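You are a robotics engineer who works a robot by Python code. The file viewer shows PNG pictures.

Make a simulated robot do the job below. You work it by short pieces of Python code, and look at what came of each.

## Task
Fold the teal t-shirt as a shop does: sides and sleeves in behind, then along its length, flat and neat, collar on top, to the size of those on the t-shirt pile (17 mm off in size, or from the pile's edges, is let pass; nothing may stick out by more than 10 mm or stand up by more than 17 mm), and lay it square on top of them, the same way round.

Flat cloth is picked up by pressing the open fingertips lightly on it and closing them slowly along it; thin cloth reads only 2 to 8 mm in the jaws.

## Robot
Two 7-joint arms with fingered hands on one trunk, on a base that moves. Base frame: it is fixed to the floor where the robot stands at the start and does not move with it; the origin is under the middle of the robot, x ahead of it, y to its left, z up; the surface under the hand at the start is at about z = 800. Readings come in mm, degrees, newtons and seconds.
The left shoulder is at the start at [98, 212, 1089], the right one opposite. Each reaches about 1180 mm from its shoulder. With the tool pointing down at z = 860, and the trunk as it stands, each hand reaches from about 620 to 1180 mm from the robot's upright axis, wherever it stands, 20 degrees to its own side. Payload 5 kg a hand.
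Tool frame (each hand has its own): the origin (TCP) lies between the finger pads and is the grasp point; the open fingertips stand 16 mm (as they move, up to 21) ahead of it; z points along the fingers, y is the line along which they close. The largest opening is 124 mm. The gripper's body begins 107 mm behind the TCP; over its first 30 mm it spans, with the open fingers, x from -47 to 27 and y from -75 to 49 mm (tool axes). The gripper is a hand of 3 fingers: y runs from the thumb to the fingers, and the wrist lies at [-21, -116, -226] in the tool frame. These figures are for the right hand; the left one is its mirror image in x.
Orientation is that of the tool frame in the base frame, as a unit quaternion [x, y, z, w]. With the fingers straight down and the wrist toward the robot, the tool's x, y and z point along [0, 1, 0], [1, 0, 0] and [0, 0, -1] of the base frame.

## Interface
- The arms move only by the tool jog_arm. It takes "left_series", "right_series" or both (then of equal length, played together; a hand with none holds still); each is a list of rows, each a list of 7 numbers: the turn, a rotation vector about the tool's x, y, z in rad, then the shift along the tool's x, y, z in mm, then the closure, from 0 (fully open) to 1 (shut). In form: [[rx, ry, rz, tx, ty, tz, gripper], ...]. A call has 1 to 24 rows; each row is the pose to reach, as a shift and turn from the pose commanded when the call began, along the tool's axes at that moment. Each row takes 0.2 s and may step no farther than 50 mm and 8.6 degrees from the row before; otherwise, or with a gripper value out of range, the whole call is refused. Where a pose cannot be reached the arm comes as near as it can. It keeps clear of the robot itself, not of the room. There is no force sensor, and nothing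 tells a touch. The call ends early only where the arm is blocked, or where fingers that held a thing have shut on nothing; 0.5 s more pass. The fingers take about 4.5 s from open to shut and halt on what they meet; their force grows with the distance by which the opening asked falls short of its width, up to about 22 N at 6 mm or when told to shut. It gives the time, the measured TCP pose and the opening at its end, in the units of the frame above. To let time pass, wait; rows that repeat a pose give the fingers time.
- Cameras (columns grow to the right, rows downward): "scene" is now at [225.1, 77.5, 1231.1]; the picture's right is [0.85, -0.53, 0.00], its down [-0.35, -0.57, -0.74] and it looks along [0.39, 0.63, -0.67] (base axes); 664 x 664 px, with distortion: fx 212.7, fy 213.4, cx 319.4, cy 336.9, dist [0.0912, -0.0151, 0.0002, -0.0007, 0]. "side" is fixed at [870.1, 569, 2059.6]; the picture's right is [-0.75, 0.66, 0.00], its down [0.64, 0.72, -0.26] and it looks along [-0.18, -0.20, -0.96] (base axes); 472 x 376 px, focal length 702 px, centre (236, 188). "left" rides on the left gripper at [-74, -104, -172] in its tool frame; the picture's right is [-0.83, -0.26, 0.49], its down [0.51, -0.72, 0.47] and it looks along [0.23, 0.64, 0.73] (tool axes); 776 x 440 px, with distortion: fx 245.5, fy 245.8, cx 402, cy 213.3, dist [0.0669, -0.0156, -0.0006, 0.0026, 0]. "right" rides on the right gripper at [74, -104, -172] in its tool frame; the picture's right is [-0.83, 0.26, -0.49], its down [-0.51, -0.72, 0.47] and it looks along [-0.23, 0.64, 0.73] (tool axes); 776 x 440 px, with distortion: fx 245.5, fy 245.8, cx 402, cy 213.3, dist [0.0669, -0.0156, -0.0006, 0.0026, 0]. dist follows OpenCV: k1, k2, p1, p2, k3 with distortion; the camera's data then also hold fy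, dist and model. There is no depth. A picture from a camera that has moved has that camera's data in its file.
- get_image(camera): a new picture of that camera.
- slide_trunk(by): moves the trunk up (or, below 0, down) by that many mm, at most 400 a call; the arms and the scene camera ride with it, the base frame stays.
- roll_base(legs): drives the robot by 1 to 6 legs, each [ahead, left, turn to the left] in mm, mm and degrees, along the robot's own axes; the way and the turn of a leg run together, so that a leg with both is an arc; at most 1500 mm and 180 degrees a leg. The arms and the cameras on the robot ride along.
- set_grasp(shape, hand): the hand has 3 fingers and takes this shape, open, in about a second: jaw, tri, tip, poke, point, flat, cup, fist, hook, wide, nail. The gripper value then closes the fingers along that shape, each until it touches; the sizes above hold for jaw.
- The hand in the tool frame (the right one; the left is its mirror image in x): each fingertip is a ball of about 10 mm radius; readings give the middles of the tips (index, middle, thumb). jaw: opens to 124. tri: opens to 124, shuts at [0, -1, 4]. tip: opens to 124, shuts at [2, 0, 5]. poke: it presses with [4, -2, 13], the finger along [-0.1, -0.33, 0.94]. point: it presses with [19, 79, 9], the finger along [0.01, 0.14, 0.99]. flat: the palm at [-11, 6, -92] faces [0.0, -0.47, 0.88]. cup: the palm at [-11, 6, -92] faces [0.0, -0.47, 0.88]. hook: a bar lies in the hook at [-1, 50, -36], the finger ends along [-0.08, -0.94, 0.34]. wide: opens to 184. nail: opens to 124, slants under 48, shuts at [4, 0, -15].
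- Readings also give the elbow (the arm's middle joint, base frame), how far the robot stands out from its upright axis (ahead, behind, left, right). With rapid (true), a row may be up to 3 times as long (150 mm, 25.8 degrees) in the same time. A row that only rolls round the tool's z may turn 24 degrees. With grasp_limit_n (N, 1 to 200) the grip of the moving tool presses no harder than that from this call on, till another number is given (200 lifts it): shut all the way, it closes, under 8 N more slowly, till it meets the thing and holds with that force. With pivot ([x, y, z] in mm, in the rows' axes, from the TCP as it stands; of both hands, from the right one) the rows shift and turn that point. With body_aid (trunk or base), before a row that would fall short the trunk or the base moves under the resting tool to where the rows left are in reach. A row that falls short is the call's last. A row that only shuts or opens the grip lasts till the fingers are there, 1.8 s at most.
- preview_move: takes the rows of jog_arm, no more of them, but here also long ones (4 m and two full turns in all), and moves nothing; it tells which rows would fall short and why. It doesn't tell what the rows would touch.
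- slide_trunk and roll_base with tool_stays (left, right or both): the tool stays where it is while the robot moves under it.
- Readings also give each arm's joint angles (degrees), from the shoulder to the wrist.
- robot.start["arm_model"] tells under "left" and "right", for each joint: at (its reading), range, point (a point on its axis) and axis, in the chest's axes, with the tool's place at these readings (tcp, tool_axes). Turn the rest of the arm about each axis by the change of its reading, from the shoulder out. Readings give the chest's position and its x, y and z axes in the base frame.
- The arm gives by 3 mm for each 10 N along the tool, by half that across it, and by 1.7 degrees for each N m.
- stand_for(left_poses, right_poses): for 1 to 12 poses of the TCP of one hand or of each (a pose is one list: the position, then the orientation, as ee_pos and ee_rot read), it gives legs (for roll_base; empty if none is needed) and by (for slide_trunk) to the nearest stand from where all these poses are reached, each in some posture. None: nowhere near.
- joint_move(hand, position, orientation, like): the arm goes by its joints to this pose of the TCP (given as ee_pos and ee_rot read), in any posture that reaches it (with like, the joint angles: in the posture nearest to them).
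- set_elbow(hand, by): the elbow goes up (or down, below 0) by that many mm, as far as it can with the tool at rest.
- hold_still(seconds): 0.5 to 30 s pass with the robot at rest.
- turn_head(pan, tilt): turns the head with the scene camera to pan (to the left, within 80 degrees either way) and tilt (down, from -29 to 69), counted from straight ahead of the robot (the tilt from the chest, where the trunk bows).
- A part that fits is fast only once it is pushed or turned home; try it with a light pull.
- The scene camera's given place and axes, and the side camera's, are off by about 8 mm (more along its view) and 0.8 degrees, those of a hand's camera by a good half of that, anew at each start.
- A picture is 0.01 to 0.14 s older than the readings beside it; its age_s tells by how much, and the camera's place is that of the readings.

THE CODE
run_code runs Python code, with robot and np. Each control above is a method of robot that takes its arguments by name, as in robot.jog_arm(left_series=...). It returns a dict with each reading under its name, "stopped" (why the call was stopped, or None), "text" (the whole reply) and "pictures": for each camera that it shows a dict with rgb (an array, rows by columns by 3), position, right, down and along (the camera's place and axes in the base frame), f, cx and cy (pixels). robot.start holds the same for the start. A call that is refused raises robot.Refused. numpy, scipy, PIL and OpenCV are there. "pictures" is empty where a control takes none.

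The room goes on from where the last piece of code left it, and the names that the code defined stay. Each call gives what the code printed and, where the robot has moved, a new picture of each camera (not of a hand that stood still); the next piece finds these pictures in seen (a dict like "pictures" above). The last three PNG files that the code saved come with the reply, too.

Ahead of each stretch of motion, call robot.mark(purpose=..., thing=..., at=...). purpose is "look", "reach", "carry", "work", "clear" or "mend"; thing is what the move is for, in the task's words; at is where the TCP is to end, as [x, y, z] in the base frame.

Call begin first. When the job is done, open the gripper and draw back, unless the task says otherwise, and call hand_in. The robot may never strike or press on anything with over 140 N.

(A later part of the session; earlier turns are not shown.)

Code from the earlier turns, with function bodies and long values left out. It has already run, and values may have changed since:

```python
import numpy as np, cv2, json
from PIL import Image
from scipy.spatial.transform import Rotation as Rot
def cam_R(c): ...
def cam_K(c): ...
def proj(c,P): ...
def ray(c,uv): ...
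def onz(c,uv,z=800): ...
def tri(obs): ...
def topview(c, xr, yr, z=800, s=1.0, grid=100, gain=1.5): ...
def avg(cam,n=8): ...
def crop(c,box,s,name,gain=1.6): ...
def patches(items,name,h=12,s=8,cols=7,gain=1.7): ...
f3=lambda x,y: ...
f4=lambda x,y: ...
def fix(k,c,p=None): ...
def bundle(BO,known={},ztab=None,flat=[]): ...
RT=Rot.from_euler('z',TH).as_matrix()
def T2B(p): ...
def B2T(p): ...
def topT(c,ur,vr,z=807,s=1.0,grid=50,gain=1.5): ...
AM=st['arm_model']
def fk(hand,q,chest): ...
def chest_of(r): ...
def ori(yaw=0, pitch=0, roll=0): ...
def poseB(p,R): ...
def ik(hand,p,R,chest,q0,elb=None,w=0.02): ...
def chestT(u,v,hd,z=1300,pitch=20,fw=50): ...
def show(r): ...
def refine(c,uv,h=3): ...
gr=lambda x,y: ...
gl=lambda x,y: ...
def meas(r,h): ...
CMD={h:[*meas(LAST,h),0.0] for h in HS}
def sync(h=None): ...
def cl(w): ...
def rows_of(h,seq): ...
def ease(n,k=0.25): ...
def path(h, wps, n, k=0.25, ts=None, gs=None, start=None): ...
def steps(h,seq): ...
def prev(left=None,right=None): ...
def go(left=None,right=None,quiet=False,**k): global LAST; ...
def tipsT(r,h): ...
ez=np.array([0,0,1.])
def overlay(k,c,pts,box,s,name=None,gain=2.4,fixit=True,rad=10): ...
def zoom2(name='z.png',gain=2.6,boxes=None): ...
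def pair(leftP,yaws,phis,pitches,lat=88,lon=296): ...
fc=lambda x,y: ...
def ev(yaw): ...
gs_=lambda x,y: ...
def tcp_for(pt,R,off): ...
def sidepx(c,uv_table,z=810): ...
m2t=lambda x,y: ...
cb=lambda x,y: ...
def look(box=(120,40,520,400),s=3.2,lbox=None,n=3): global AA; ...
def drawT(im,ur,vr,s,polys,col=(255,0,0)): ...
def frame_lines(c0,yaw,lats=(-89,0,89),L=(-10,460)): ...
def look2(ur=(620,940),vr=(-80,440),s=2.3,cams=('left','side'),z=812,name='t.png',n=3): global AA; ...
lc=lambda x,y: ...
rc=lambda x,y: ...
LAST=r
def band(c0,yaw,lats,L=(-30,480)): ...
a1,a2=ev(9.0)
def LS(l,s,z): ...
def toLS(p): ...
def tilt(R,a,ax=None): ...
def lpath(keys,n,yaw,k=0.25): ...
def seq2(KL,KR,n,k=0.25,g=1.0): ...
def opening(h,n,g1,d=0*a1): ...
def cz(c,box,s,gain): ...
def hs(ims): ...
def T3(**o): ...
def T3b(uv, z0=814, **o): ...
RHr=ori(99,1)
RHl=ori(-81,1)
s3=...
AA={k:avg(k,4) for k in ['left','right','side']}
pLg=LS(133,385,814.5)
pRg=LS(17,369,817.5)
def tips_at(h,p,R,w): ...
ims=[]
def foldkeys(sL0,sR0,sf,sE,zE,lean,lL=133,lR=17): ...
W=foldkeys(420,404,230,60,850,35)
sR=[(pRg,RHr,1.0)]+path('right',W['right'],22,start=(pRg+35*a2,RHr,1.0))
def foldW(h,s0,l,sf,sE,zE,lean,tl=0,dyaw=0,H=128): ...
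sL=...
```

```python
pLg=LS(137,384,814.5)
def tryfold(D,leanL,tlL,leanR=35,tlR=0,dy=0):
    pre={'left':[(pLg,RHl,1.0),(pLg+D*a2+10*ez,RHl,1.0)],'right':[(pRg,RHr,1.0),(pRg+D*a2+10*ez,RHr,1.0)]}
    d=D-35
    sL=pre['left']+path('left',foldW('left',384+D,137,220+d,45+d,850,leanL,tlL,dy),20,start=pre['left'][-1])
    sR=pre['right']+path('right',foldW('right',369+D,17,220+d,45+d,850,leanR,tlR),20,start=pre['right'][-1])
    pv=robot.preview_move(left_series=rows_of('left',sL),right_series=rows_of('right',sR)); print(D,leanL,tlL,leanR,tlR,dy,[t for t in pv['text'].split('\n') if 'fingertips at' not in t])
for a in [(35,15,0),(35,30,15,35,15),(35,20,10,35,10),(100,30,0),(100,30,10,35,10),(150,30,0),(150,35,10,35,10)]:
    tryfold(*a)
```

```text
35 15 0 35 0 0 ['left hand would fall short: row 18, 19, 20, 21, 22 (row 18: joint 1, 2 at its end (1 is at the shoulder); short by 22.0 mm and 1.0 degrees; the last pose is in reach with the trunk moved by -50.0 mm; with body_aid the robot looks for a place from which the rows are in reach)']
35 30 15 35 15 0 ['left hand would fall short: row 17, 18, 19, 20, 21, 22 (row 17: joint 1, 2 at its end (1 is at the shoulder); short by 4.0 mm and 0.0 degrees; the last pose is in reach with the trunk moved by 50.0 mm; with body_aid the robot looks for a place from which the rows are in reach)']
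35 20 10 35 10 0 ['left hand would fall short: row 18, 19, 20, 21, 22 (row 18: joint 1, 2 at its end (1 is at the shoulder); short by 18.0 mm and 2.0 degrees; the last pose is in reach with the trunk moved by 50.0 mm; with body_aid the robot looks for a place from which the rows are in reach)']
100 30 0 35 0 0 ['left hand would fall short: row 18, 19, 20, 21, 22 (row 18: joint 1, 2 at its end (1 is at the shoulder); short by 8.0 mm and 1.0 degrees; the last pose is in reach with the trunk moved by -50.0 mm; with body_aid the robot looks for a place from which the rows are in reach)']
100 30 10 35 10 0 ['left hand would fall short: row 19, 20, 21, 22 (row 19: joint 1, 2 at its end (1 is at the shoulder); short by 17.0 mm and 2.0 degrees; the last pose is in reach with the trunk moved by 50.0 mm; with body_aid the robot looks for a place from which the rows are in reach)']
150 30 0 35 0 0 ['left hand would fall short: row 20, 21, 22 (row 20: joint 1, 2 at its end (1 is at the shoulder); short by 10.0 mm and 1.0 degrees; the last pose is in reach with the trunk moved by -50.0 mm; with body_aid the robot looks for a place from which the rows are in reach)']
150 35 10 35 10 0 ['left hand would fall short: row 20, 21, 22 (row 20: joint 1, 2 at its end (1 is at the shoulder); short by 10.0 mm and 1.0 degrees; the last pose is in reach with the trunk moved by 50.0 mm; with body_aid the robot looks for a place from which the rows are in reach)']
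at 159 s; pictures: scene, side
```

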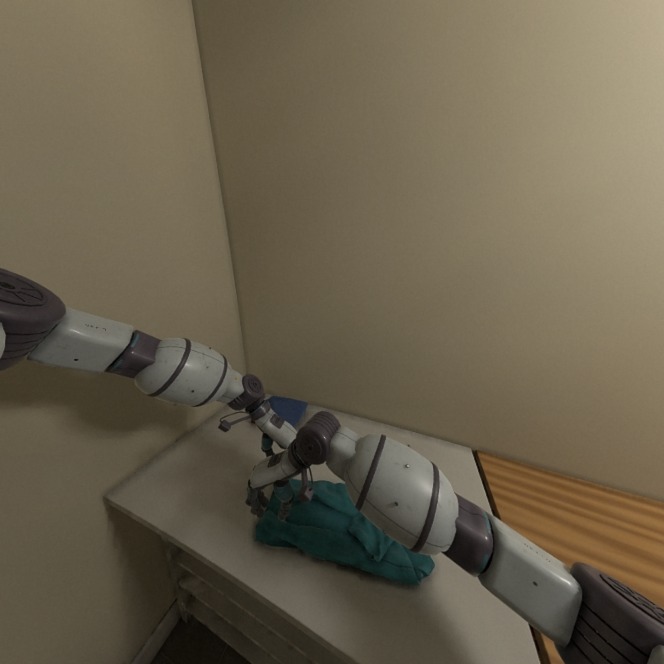

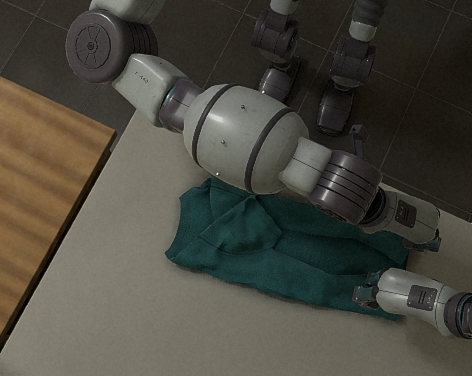

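```python
def chest_now(r=None):
    r=r or LAST
    return B2T(np.array(r['chest position'])), RT.T@np.array(r['chest axes']).T
CH=chest_now()
p_,R_,pts_=fk('left',LAST['left_joint angles'],CH); print(p_.round(0),pts_.round(0))
def manifold(h,p,R,chest,N=40,seed=0):
    rs=np.random.RandomState(seed); lo,hi=np.array(AM[h]['range']).T; out=[]
    for i in range(N):
        q,e,pts=ik(h,p,R,chest,lo+(hi-lo)*rs.rand(7))
        if e<1.5: out.append((q,pts[3],min((q-lo).min(),(hi-q).min())))
    out.sort(key=lambda t:t[1][2]); return out
for name,p,R in [('now',CMD['left'][0],CMD['left'][1]),('end30',LS(137,45,850),ori(-81,-29))]:
    print(name)
    for q,e,m in manifold('left',p,R,CH,36): print('  ',q.round(0),e.round(0),round(m))
```

```text
[803. 359. 884.] [[ 214.  139. 1266.]
 [ 206.  222. 1266.]
 [ 282.  336. 1311.]
 [ 486.  591. 1393.]
 [ 603.  574. 1308.]
 [ 806.  480. 1108.]
 [ 811.  446. 1064.]]
now
   [  52.   24.    1.   96.   67. -113.  -65.] [419. 440. 895.] 2
   [  52.   30.   -4.   96.   72. -107.  -63.] [408. 476. 912.] 8
   [ 54.  40. -15.  96.  82. -96. -60.] [392. 539. 957.] 19
   [ 57.  46. -24.  96.  88. -89. -59.] [387. 575. 995.] 26
   [ 64.  53. -37.  96. -85.  80. 120.] [ 385.  611. 1048.] 35
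   [ 68.  56. -44.  96. -81.  76. 120.] [ 386.  623. 1072.] 39
   [ 88.  63. -74.  96. -69.  64. 116.] [ 398.  650. 1163.] 48
   [ 97.  63. -85.  96. -65.  60. 114.] [ 405.  653. 1192.] 48
   [ 97.  63. -86.  96. -64.  60. 114.] [ 405.  653. 1194.] 48
   [ 98.  63. -87.  96. -64.  59. 114.] [ 406.  653. 1198.] 48
   [105.  63. -96.  96. -60.  56. 112.] [ 412.  654. 1220.] 48
   [ 121.  -23.  118.   96.  -80.  -99. -159.] [ 671.  106. 1301.] 0
   [122. -23. 118.  96. 100.  99.  21.] [ 671.  106. 1301.] 0
   [122. -23. 118.  96. 100.  99.  21.] [ 671.  106. 1301.] 0
   [130. -17. 131.  96.  92.  89.  20.] [ 670.  146. 1365.] 6
   [ 140.   51. -147.   96.  -25.   40.   89.] [ 470.  609. 1370.] 0
   [-40. 129.  33.  96. 156. -40. -91.] [ 471.  609. 1370.] 8
   [ 138.   -9.  144.   96.  -99.  -77. -159.] [ 659.  207. 1424.] 3
   [140.  -7. 147.  96.  79.  73.  21.] [ 654.  226. 1438.] 0
   [140.  -7. 147.  96.  79.  73.  21.] [ 654.  226. 1438.] 0
   [ -32.  146.    9.   96. -164.  -39. -122.] [ 532.  519. 1456.] 0
   [ -31.  147.    7.   96. -161.  -39. -124.] [ 537.  510. 1461.] 0
   [-31. 147.   7.  96.  19.  39.  56.] [ 537.  510. 1461.] 0
   [-31. 147.   7.  96.  19.  39.  56.] [ 537.  510. 1461.] 0
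   [-31. 147.   7.  96.  19.  39.  56.] [ 537.  510. 1461.] 0
end30
   [  63.   -3.  -29.   86. -155.  115.  132.] [529. 208. 911.] 0
   [  63.   -3.  -29.   86.   25. -115.  -48.] [529. 208. 911.] 0
   [  63.   -3.  -29.   86.   25. -115.  -48.] [529. 208. 911.] 0
   [  63.   -3.  -29.   86.   25. -115.  -48.] [529. 208. 911.] 0
   [  72.    9.  -47.   86.   46. -106.  -34.] [569. 301. 962.] 9
   [  76.   12.  -53.   86. -128.  102.  149.] [581. 325. 985.] 13
   [  77.   12.  -55.   86.   54. -101.  -30.] [585. 332. 993.] 14
   [ 80.  14. -60.  86.  58. -97. -28.] [ 595.  347. 1014.] 18
   [ 86.  17. -69.  86.  65. -92. -25.] [ 611.  368. 1052.] 23
   [ 120.   15. -118.   86.  -79.   56.  160.] [ 666.  358. 1294.] 12
   [ 121.   14. -120.   86.  103.  -55.  -20.] [ 666.  354. 1302.] 27
   [ 130.    8. -133.   86.  -63.   45.  155.] [ 668.  308. 1365.] 14
   [ 136.    1. -145.   86.  -45.   36.  145.] [ 662.  250. 1413.] 2
   [ 137.   -0. -147.   86.  -42.   35.  143.] [ 661.  241. 1419.] 0
at 159 s; pictures: none, as the robot has not moved
```

```python
for a in [(190,30,0),(210,30,0),(230,30,0),(210,20,0),(210,30,10,35,10),(230,35,10,35,10)]:
    tryfold(*a)
```

```text
190 30 0 35 0 0 ['every row is in reach']
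210 30 0 35 0 0 ['every row is in reach']
230 30 0 35 0 0 ['every row is in reach']
210 20 0 35 0 0 ['every row is in reach']
210 30 10 35 10 0 ['every row is in reach']
230 35 10 35 10 0 ['every row is in reach']
at 159 s; pictures: scene, side
```

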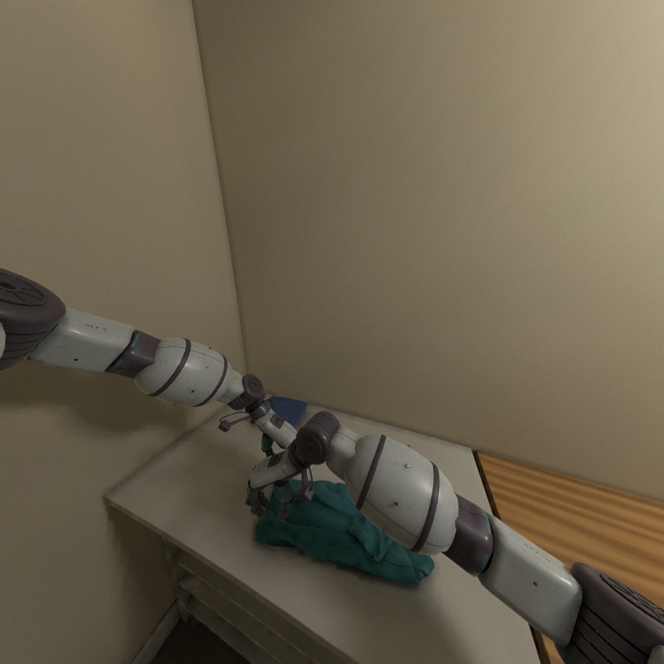

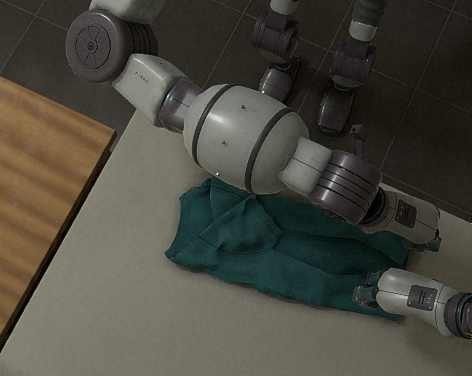

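```python
pLg=LS(137,383,814.5); pRg=LS(17,370,817.5)
robot.mark(purpose='reach',thing='teal t-shirt',at=list(T2B(pLg)))
gL=cl(35); gR=cl(37)
sL=path('left',[(pLg+30*ez,RHl,gL),(pLg,RHl,gL)],7); sR=path('right',[(pRg+30*ez,RHr,gR),(pRg,RHr,gR)],7)
n=10
sL+=[(pLg,RHl,gL+(1-gL)*(i+1)/n) for i in range(n)]+[(pLg,RHl,1.0)]*2
sR+=[(pRg,RHr,gR+(1-gR)*(i+1)/n) for i in range(n)]+[(pRg,RHr,1.0)]*2
r=go(sL,sR)
AA={k:avg(k,3) for k in ['left','right','side']}
Image.fromarray(hs([cz(AA['left'],(340,190,520,370),4.3,3.2),cz(AA['right'],(310,190,490,370),4.3,3.2)])).save('b.png')
```

```text
t 163.7 stopped: None
  left [807.4 359.3 817.3] err [ 1.  -0.4  2.8] [ 0.3 -0.1 -0.1] w 9.0 elb [ 507.  589. 1344.] q [-47.0, 133.0, 31.0, 92.0, -16.0, 36.0, 79.0] tips [[-9.2, 11.2, 4.3], [15.6, 12.0, 2.8], [-2.3, -8.9, 0.5]]
  right [689.1 329.5 821.6] err [-0.8  1.4  4.1] [ 0.4 -0.2 -0. ] w 9.3 elb [ 639. -217.  994.] q [79.0, 11.0, -75.0, 95.0, 67.0, -62.0, -19.0] tips [[9.5, 12.8, 3.9], [-15.3, 14.4, 4.1], [0.7, -8.1, 1.7]]
at 164 s; pictures: scene, right, left, side, b.png
```

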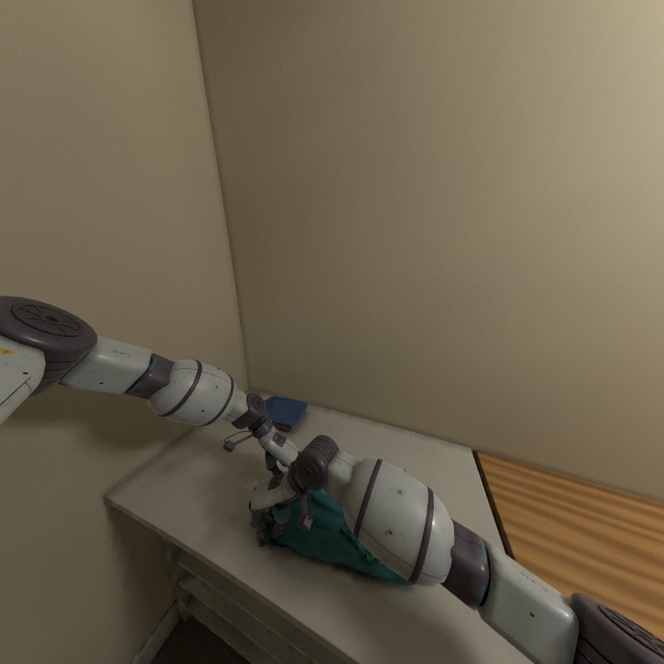

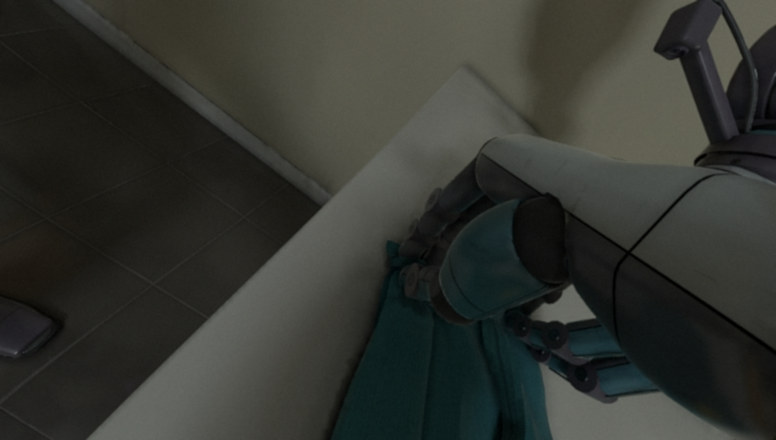

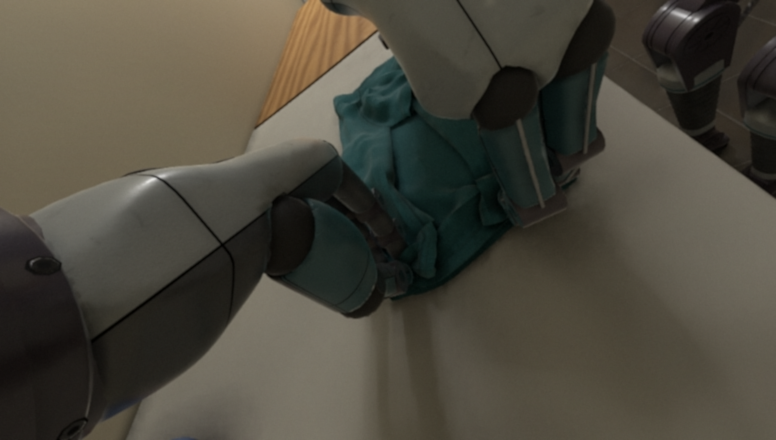

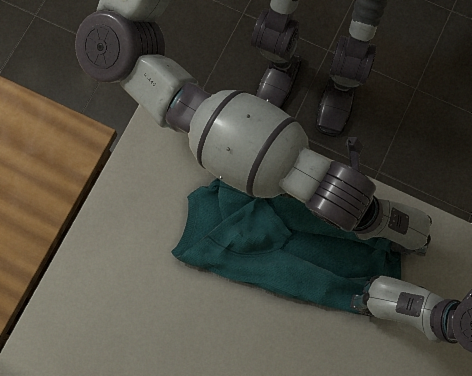

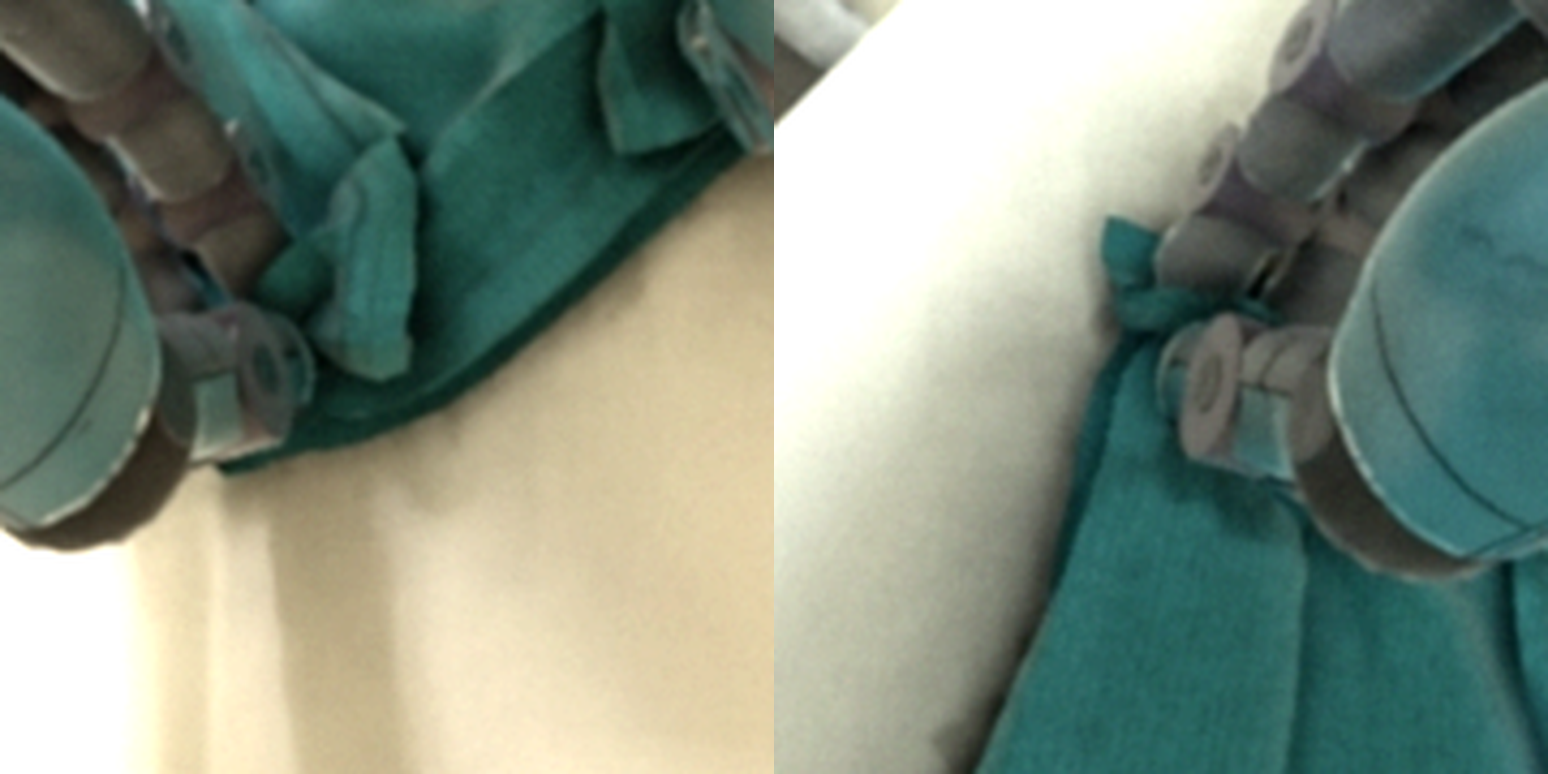

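```python
robot.mark(purpose='work',thing='teal t-shirt',at=list(T2B(pLg+190*a2+20*ez)))
sL=path('left',[(pLg+12*a2+14*ez,RHl,1.0),(pLg+70*a2+24*ez,RHl,1.0)],7)
sR=path('right',[(pRg+12*a2+14*ez,RHr,1.0),(pRg+70*a2+24*ez,RHr,1.0)],7)
r=go(sL,sR)
look2(ur=(620,940),vr=(-20,500),cams=('side',),z=814,s=2.6)
Image.fromarray(hs([cz(avg('left',3),(340,170,540,370),3.9,3.2),cz(avg('right',3),(300,190,500,390),3.9,3.2)])).save('b.png')
```

```text
t 165.7 stopped: None
  left [795.9 429.  838.6] err [0.5 0.1 0.1] [ 0.2 -0.1 -0.1] w 6.0 elb [ 470.  614. 1353.] q [-43.0, 128.0, 28.0, 89.0, -17.0, 43.0, 76.0] tips [[-6.5, 11.0, 4.0], [15.7, 7.0, 1.6], [-1.0, -7.8, 1.9]]
  right [678.9 397.7 842.1] err [-0.1  0.5  0.6] [ 0.1 -0.1 -0. ] w 8.1 elb [ 646. -151. 1008.] q [81.0, 3.0, -76.0, 89.0, 66.0, -63.0, -16.0] tips [[8.2, 11.6, 4.2], [-15.7, 12.8, 4.2], [0.7, -8.4, 2.0]]
at 166 s; pictures: scene, right, left, side, t.png, b.png
```

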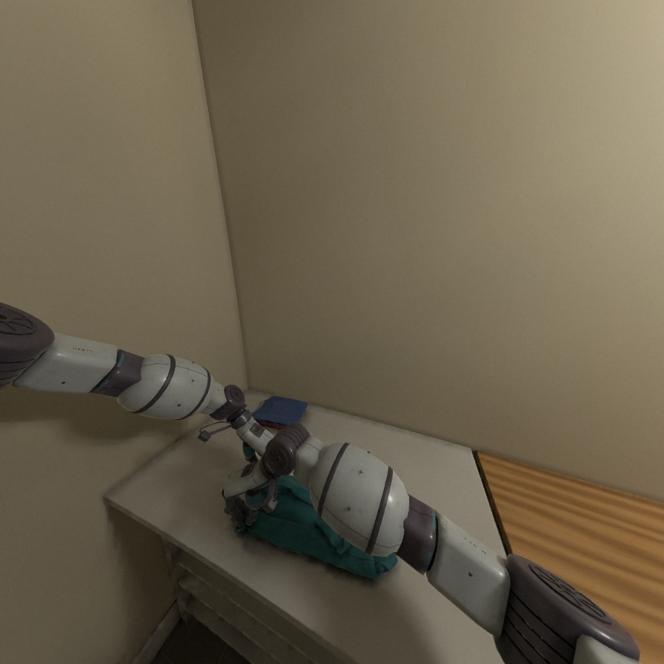

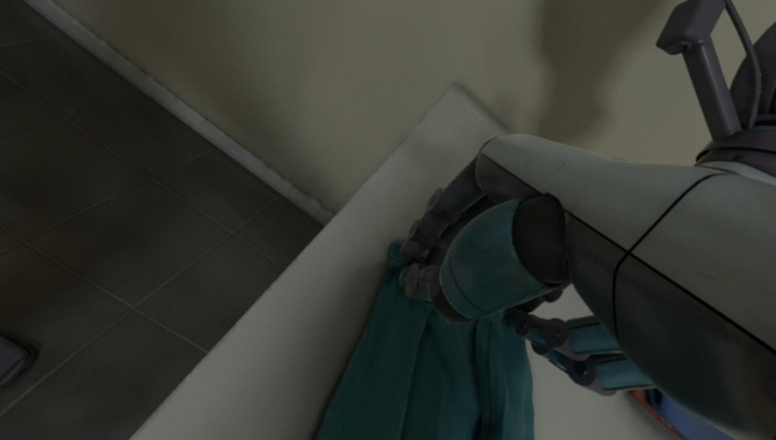

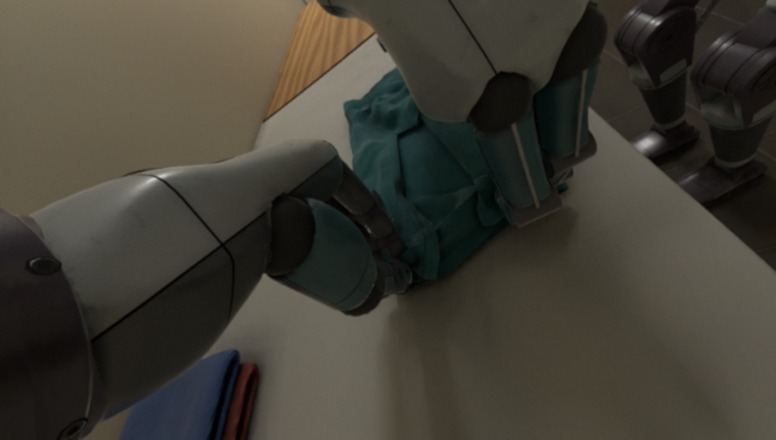

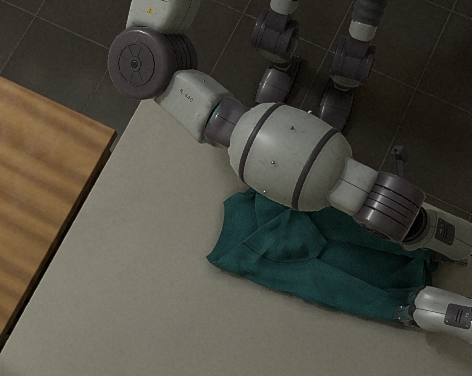

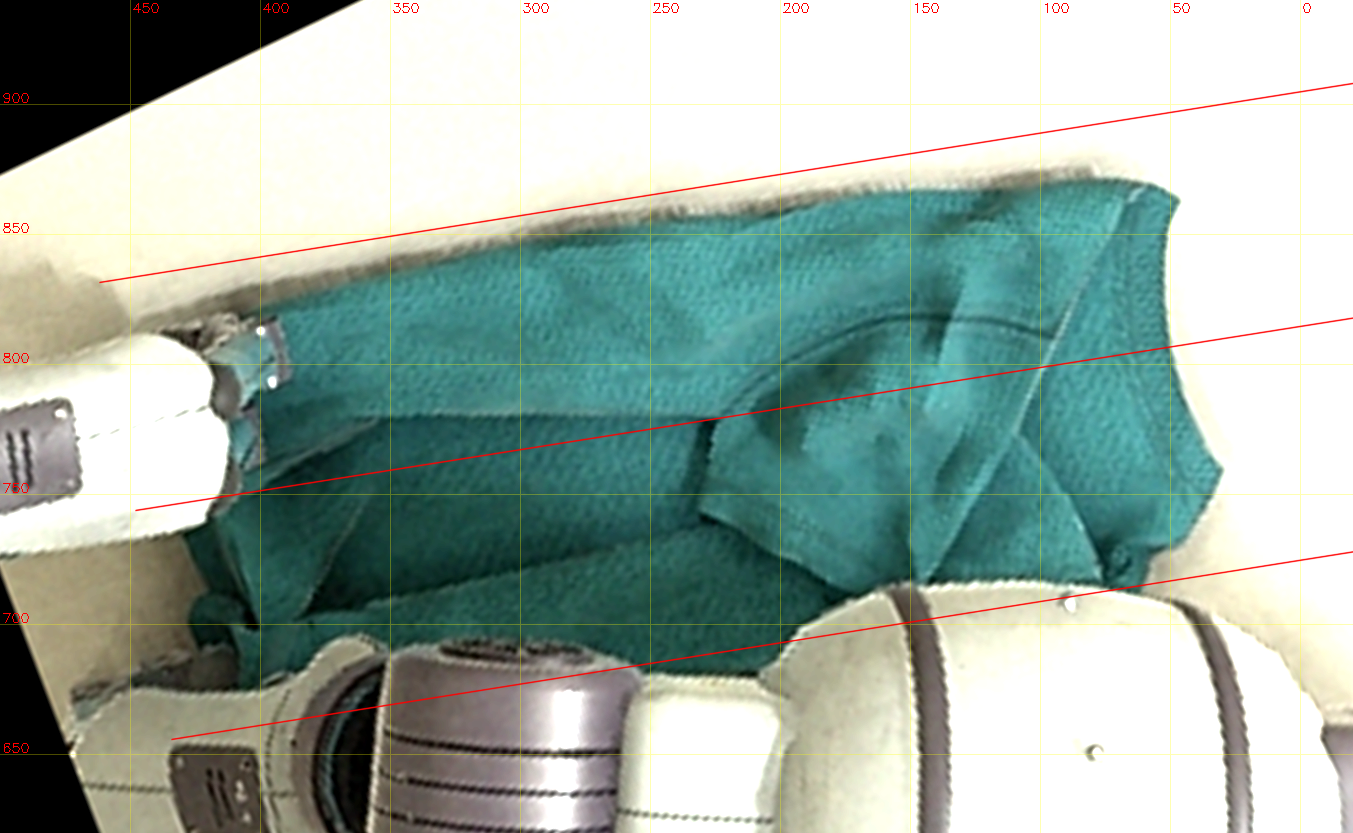

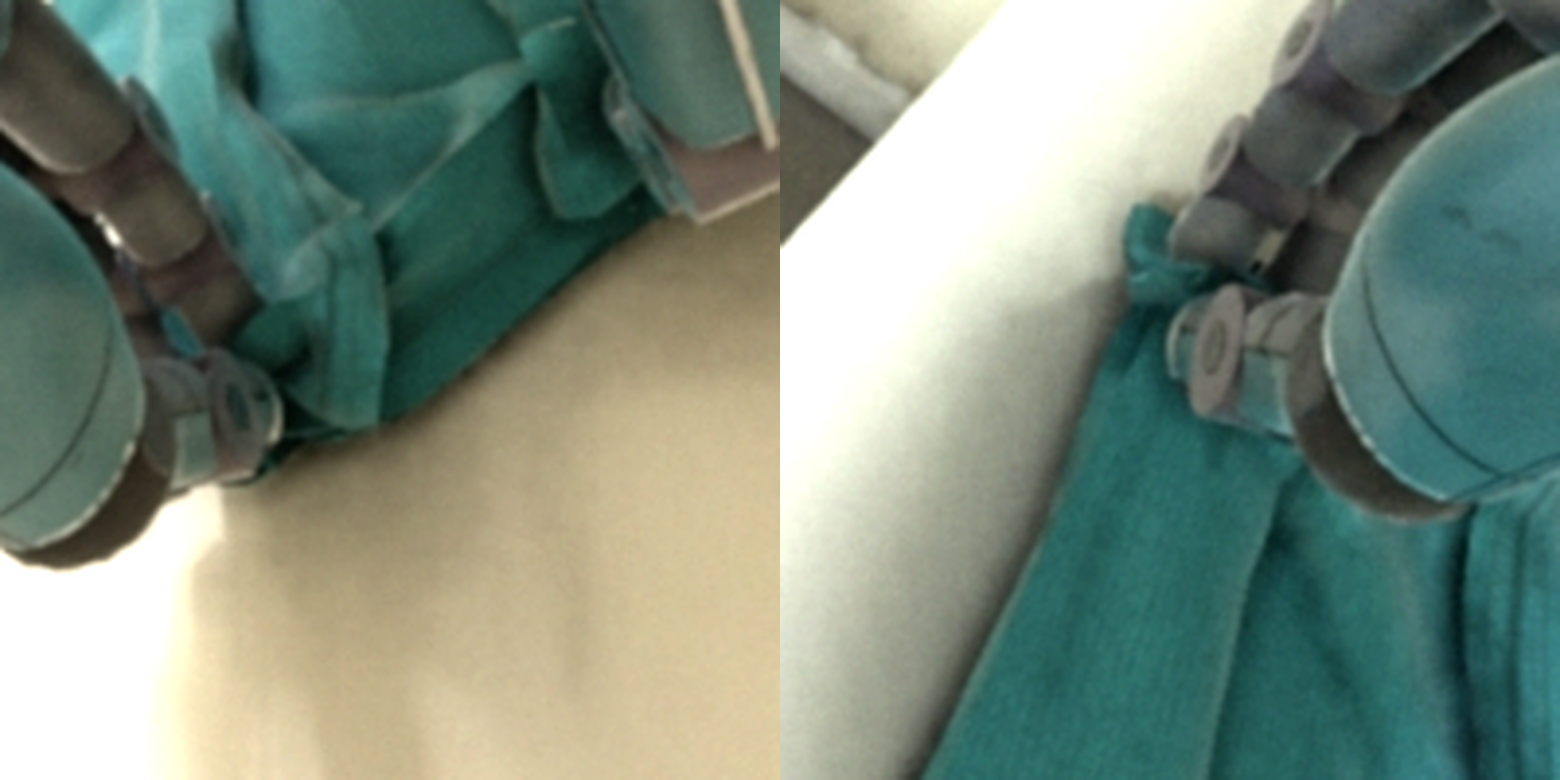

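```python
sL=path('left',[(pLg+190*a2+24*ez,RHl,1.0)],8)
sR=path('right',[(pRg+190*a2+24*ez,RHr,1.0)],8)
r=go(sL,sR)
FL=[[LS(l,0,0)[:2],LS(l,650,0)[:2]] for l in (-16,73,162)]
look2(ur=(600,920),vr=(60,580),cams=('side',),z=812,s=2.6)
Image.fromarray(hs([cz(avg('left',3),(300,30,560,370),3,3.2),cz(avg('scene',3),(180,420,400,600),4,2.2)])).save('b.png')
```

```text
t 167.8 stopped: None
  left [776.9 547.4 838.1] err [ 0.2  0.  -0.4] [ 0.1 -0.2 -0.1] w 6.0 elb [ 428.  643. 1332.] q [-44.0, 122.0, 28.0, 79.0, -18.0, 54.0, 69.0] tips [[-6.5, 11.0, 4.0], [15.7, 7.0, 1.6], [-1.0, -7.8, 1.9]]
  right [660.4 516.1 841.3] err [ 0.2  0.4 -0.2] [-0.1 -0.  -0. ] w 8.1 elb [ 653.  -39. 1073.] q [90.0, -10.0, -86.0, 74.0, 72.0, -54.0, -14.0] tips [[8.2, 11.6, 4.2], [-15.7, 12.8, 4.2], [0.7, -8.4, 2.0]]
at 168 s; pictures: scene, right, left, side, t.png, b.png
```

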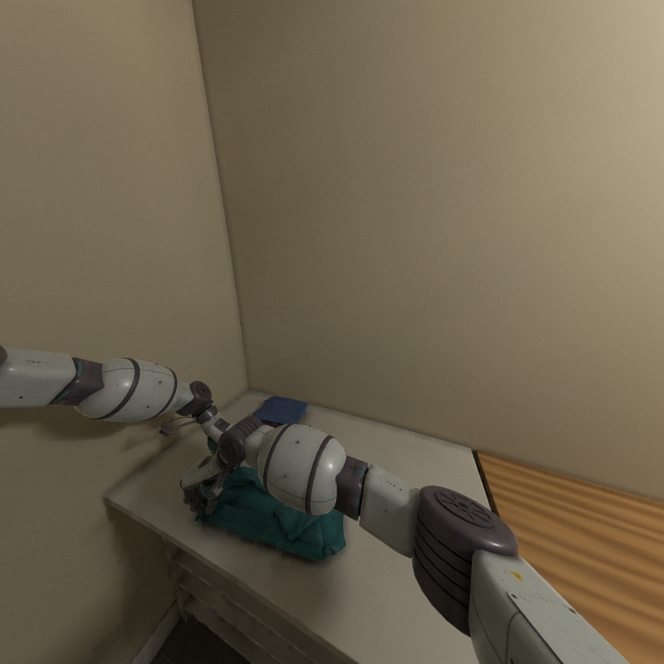

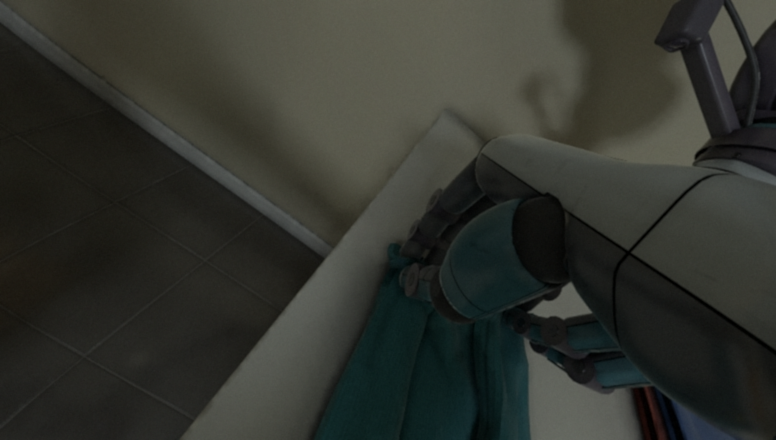

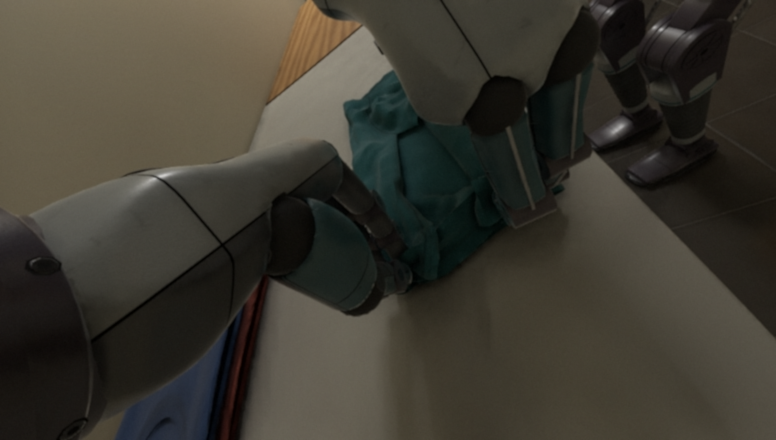

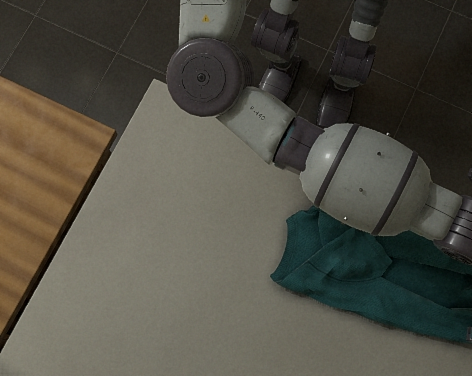

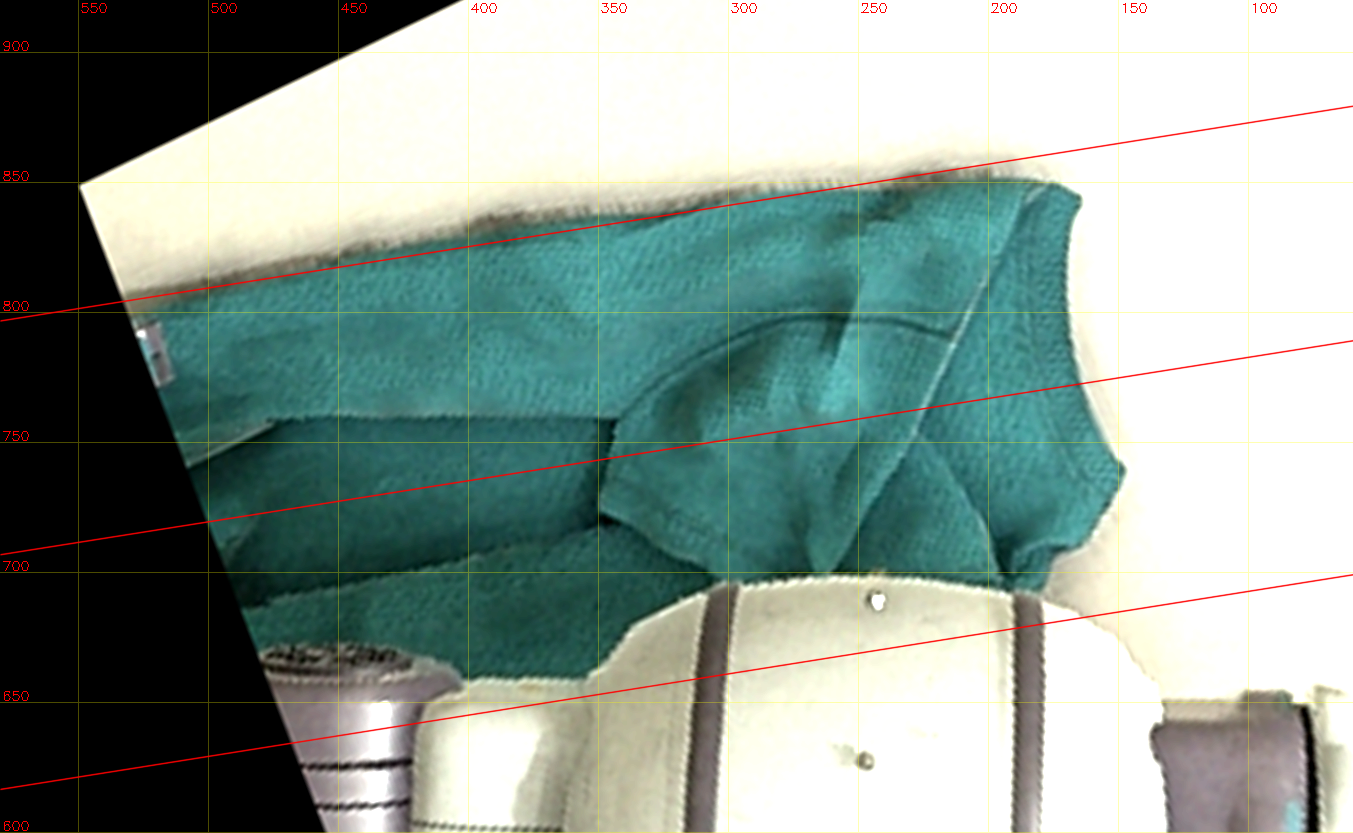

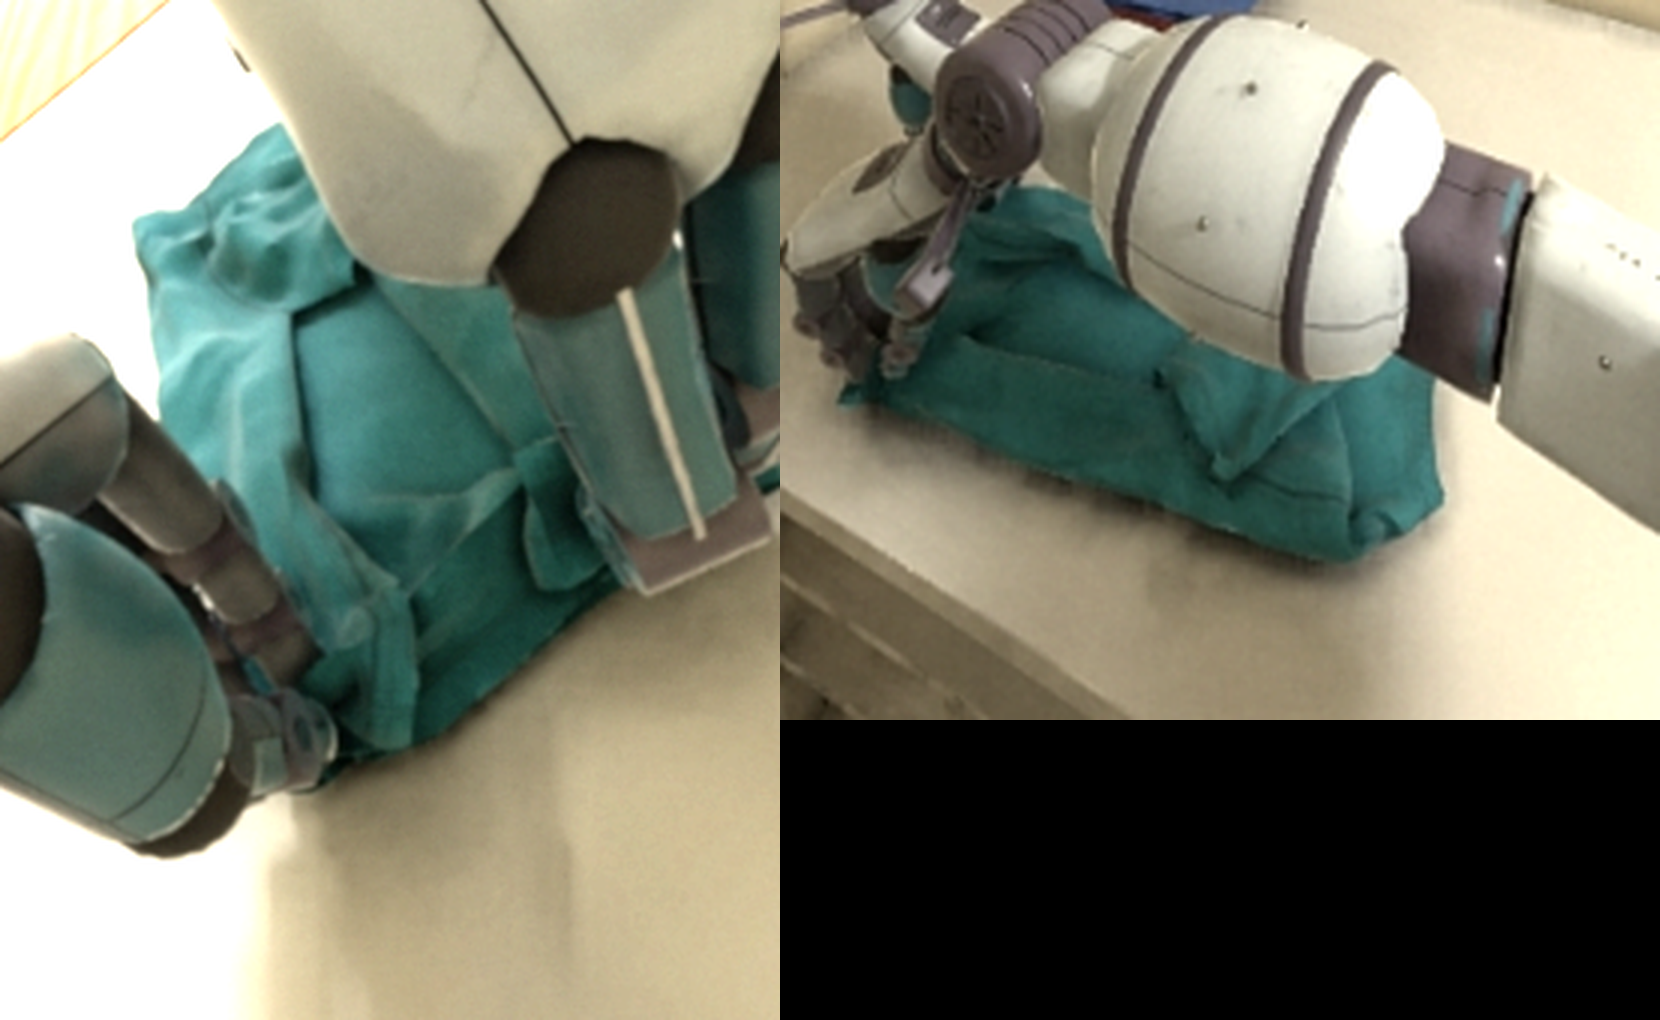

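```python
def arcW(h,s0,z0,l,sf,sE,zE,lean,H):
    yaw,sg=(-81,-1) if h=='left' else (99,1)
    W=[]
    for th,f in [(22,0),(52,0.05),(90,0.25),(128,0.6),(156,0.9),(180,1)]:
        t=np.radians(th); rx=(s0-sf) if th<=90 else (sf-sE)
        c=np.sign(np.cos(t))*abs(np.cos(t))**1.25*(0.97 if th!=180 else 1)
        W.append((LS(l,sf+rx*c,z0+(zE-z0)*th/180+H*np.sin(t)),ori(yaw,1+sg*lean*f),1.0))
    return W
WL=arcW('left',573,838.5,137,402,268,872,28,100); WR=arcW('right',560,841.5,17,402,280,872,32,92)
for w in WL: print(toLS(w[0]),w[0][2].round(0))
sL=path('left',WL,22); sR=path('right',WR,22)
print(steps('left',sL),steps('right',sR))
pv=robot.preview_move(left_series=rows_of('left',sL),right_series=rows_of('right',sR)); print(pv['text'])
if 'every row' in pv['text']:
    robot.mark(purpose='work',thing='teal t-shirt',at=list(T2B(WL[-1][0])))
    r=go(sL,sR)
    FL=[[LS(l,100,0)[:2],LS(l,500,0)[:2]] for l in (-14,164)]+[[LS(-30,s,0)[:2],LS(180,s,0)[:2]] for s in (184,406)]
    look2(ur=(600,920),vr=(60,480),cams=('side',),z=814,s=2.8)
    Image.fromarray(hs([cz(avg('left',3),(300,100,600,440),2.8,3.2),cz(avg('right',3),(250,100,550,440),2.8,3.2)])).save('b.png')
    Image.fromarray(cz(avg('scene',3),(220,440,400,600),5,2.2)).save('c.png')
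```

```text
(np.float64(137.0), np.float64(552.9)) 880.0
(np.float64(137.0), np.float64(492.5)) 927.0
(np.float64(137.0), np.float64(402.0)) 955.0
(np.float64(137.0), np.float64(331.1)) 941.0
(np.float64(137.0), np.float64(285.9)) 908.0
(np.float64(137.0), np.float64(268.0)) 872.0
(np.float64(22.3), np.float64(3.2)) (np.float64(20.5), np.float64(3.7))
every row is in reach
left fingertips at the last pose, as now bent (base frame): [[664.0, 535.0, 863.0], [683.0, 549.0, 866.0], [661.0, 552.0, 873.0]]
right fingertips at the last pose, as now bent (base frame): [[544.0, 499.0, 875.0], [564.0, 512.0, 875.0], [561.0, 487.0, 865.0]]
t 172.7 stopped: None
  left [825.1 246.5 871.2] err [ 0.7  0.3 -0.8] [-0.2  0.2 -0. ] w 5.7 elb [ 581.  502. 1375.] q [-46.0, 146.0, 44.0, 98.0, -69.0, 46.0, 143.0] tips [[-6.5, 11.0, 4.0], [14.0, 7.4, 1.5], [-1.0, -7.8, 1.9]]
  right [704.4 239.4 871.1] err [ 0.4  0.2 -0.9] [-0.2 -0.2 -0.2] w 6.6 elb [ 586. -382.  983.] q [72.0, 30.0, -70.0, 104.0, 101.0, -37.0, -51.0] tips [[8.2, 11.6, 4.2], [-16.0, 11.8, 4.4], [0.7, -8.4, 2.0]]
at 173 s; pictures: scene, right, left, side, t.png, b.png, c.png
```

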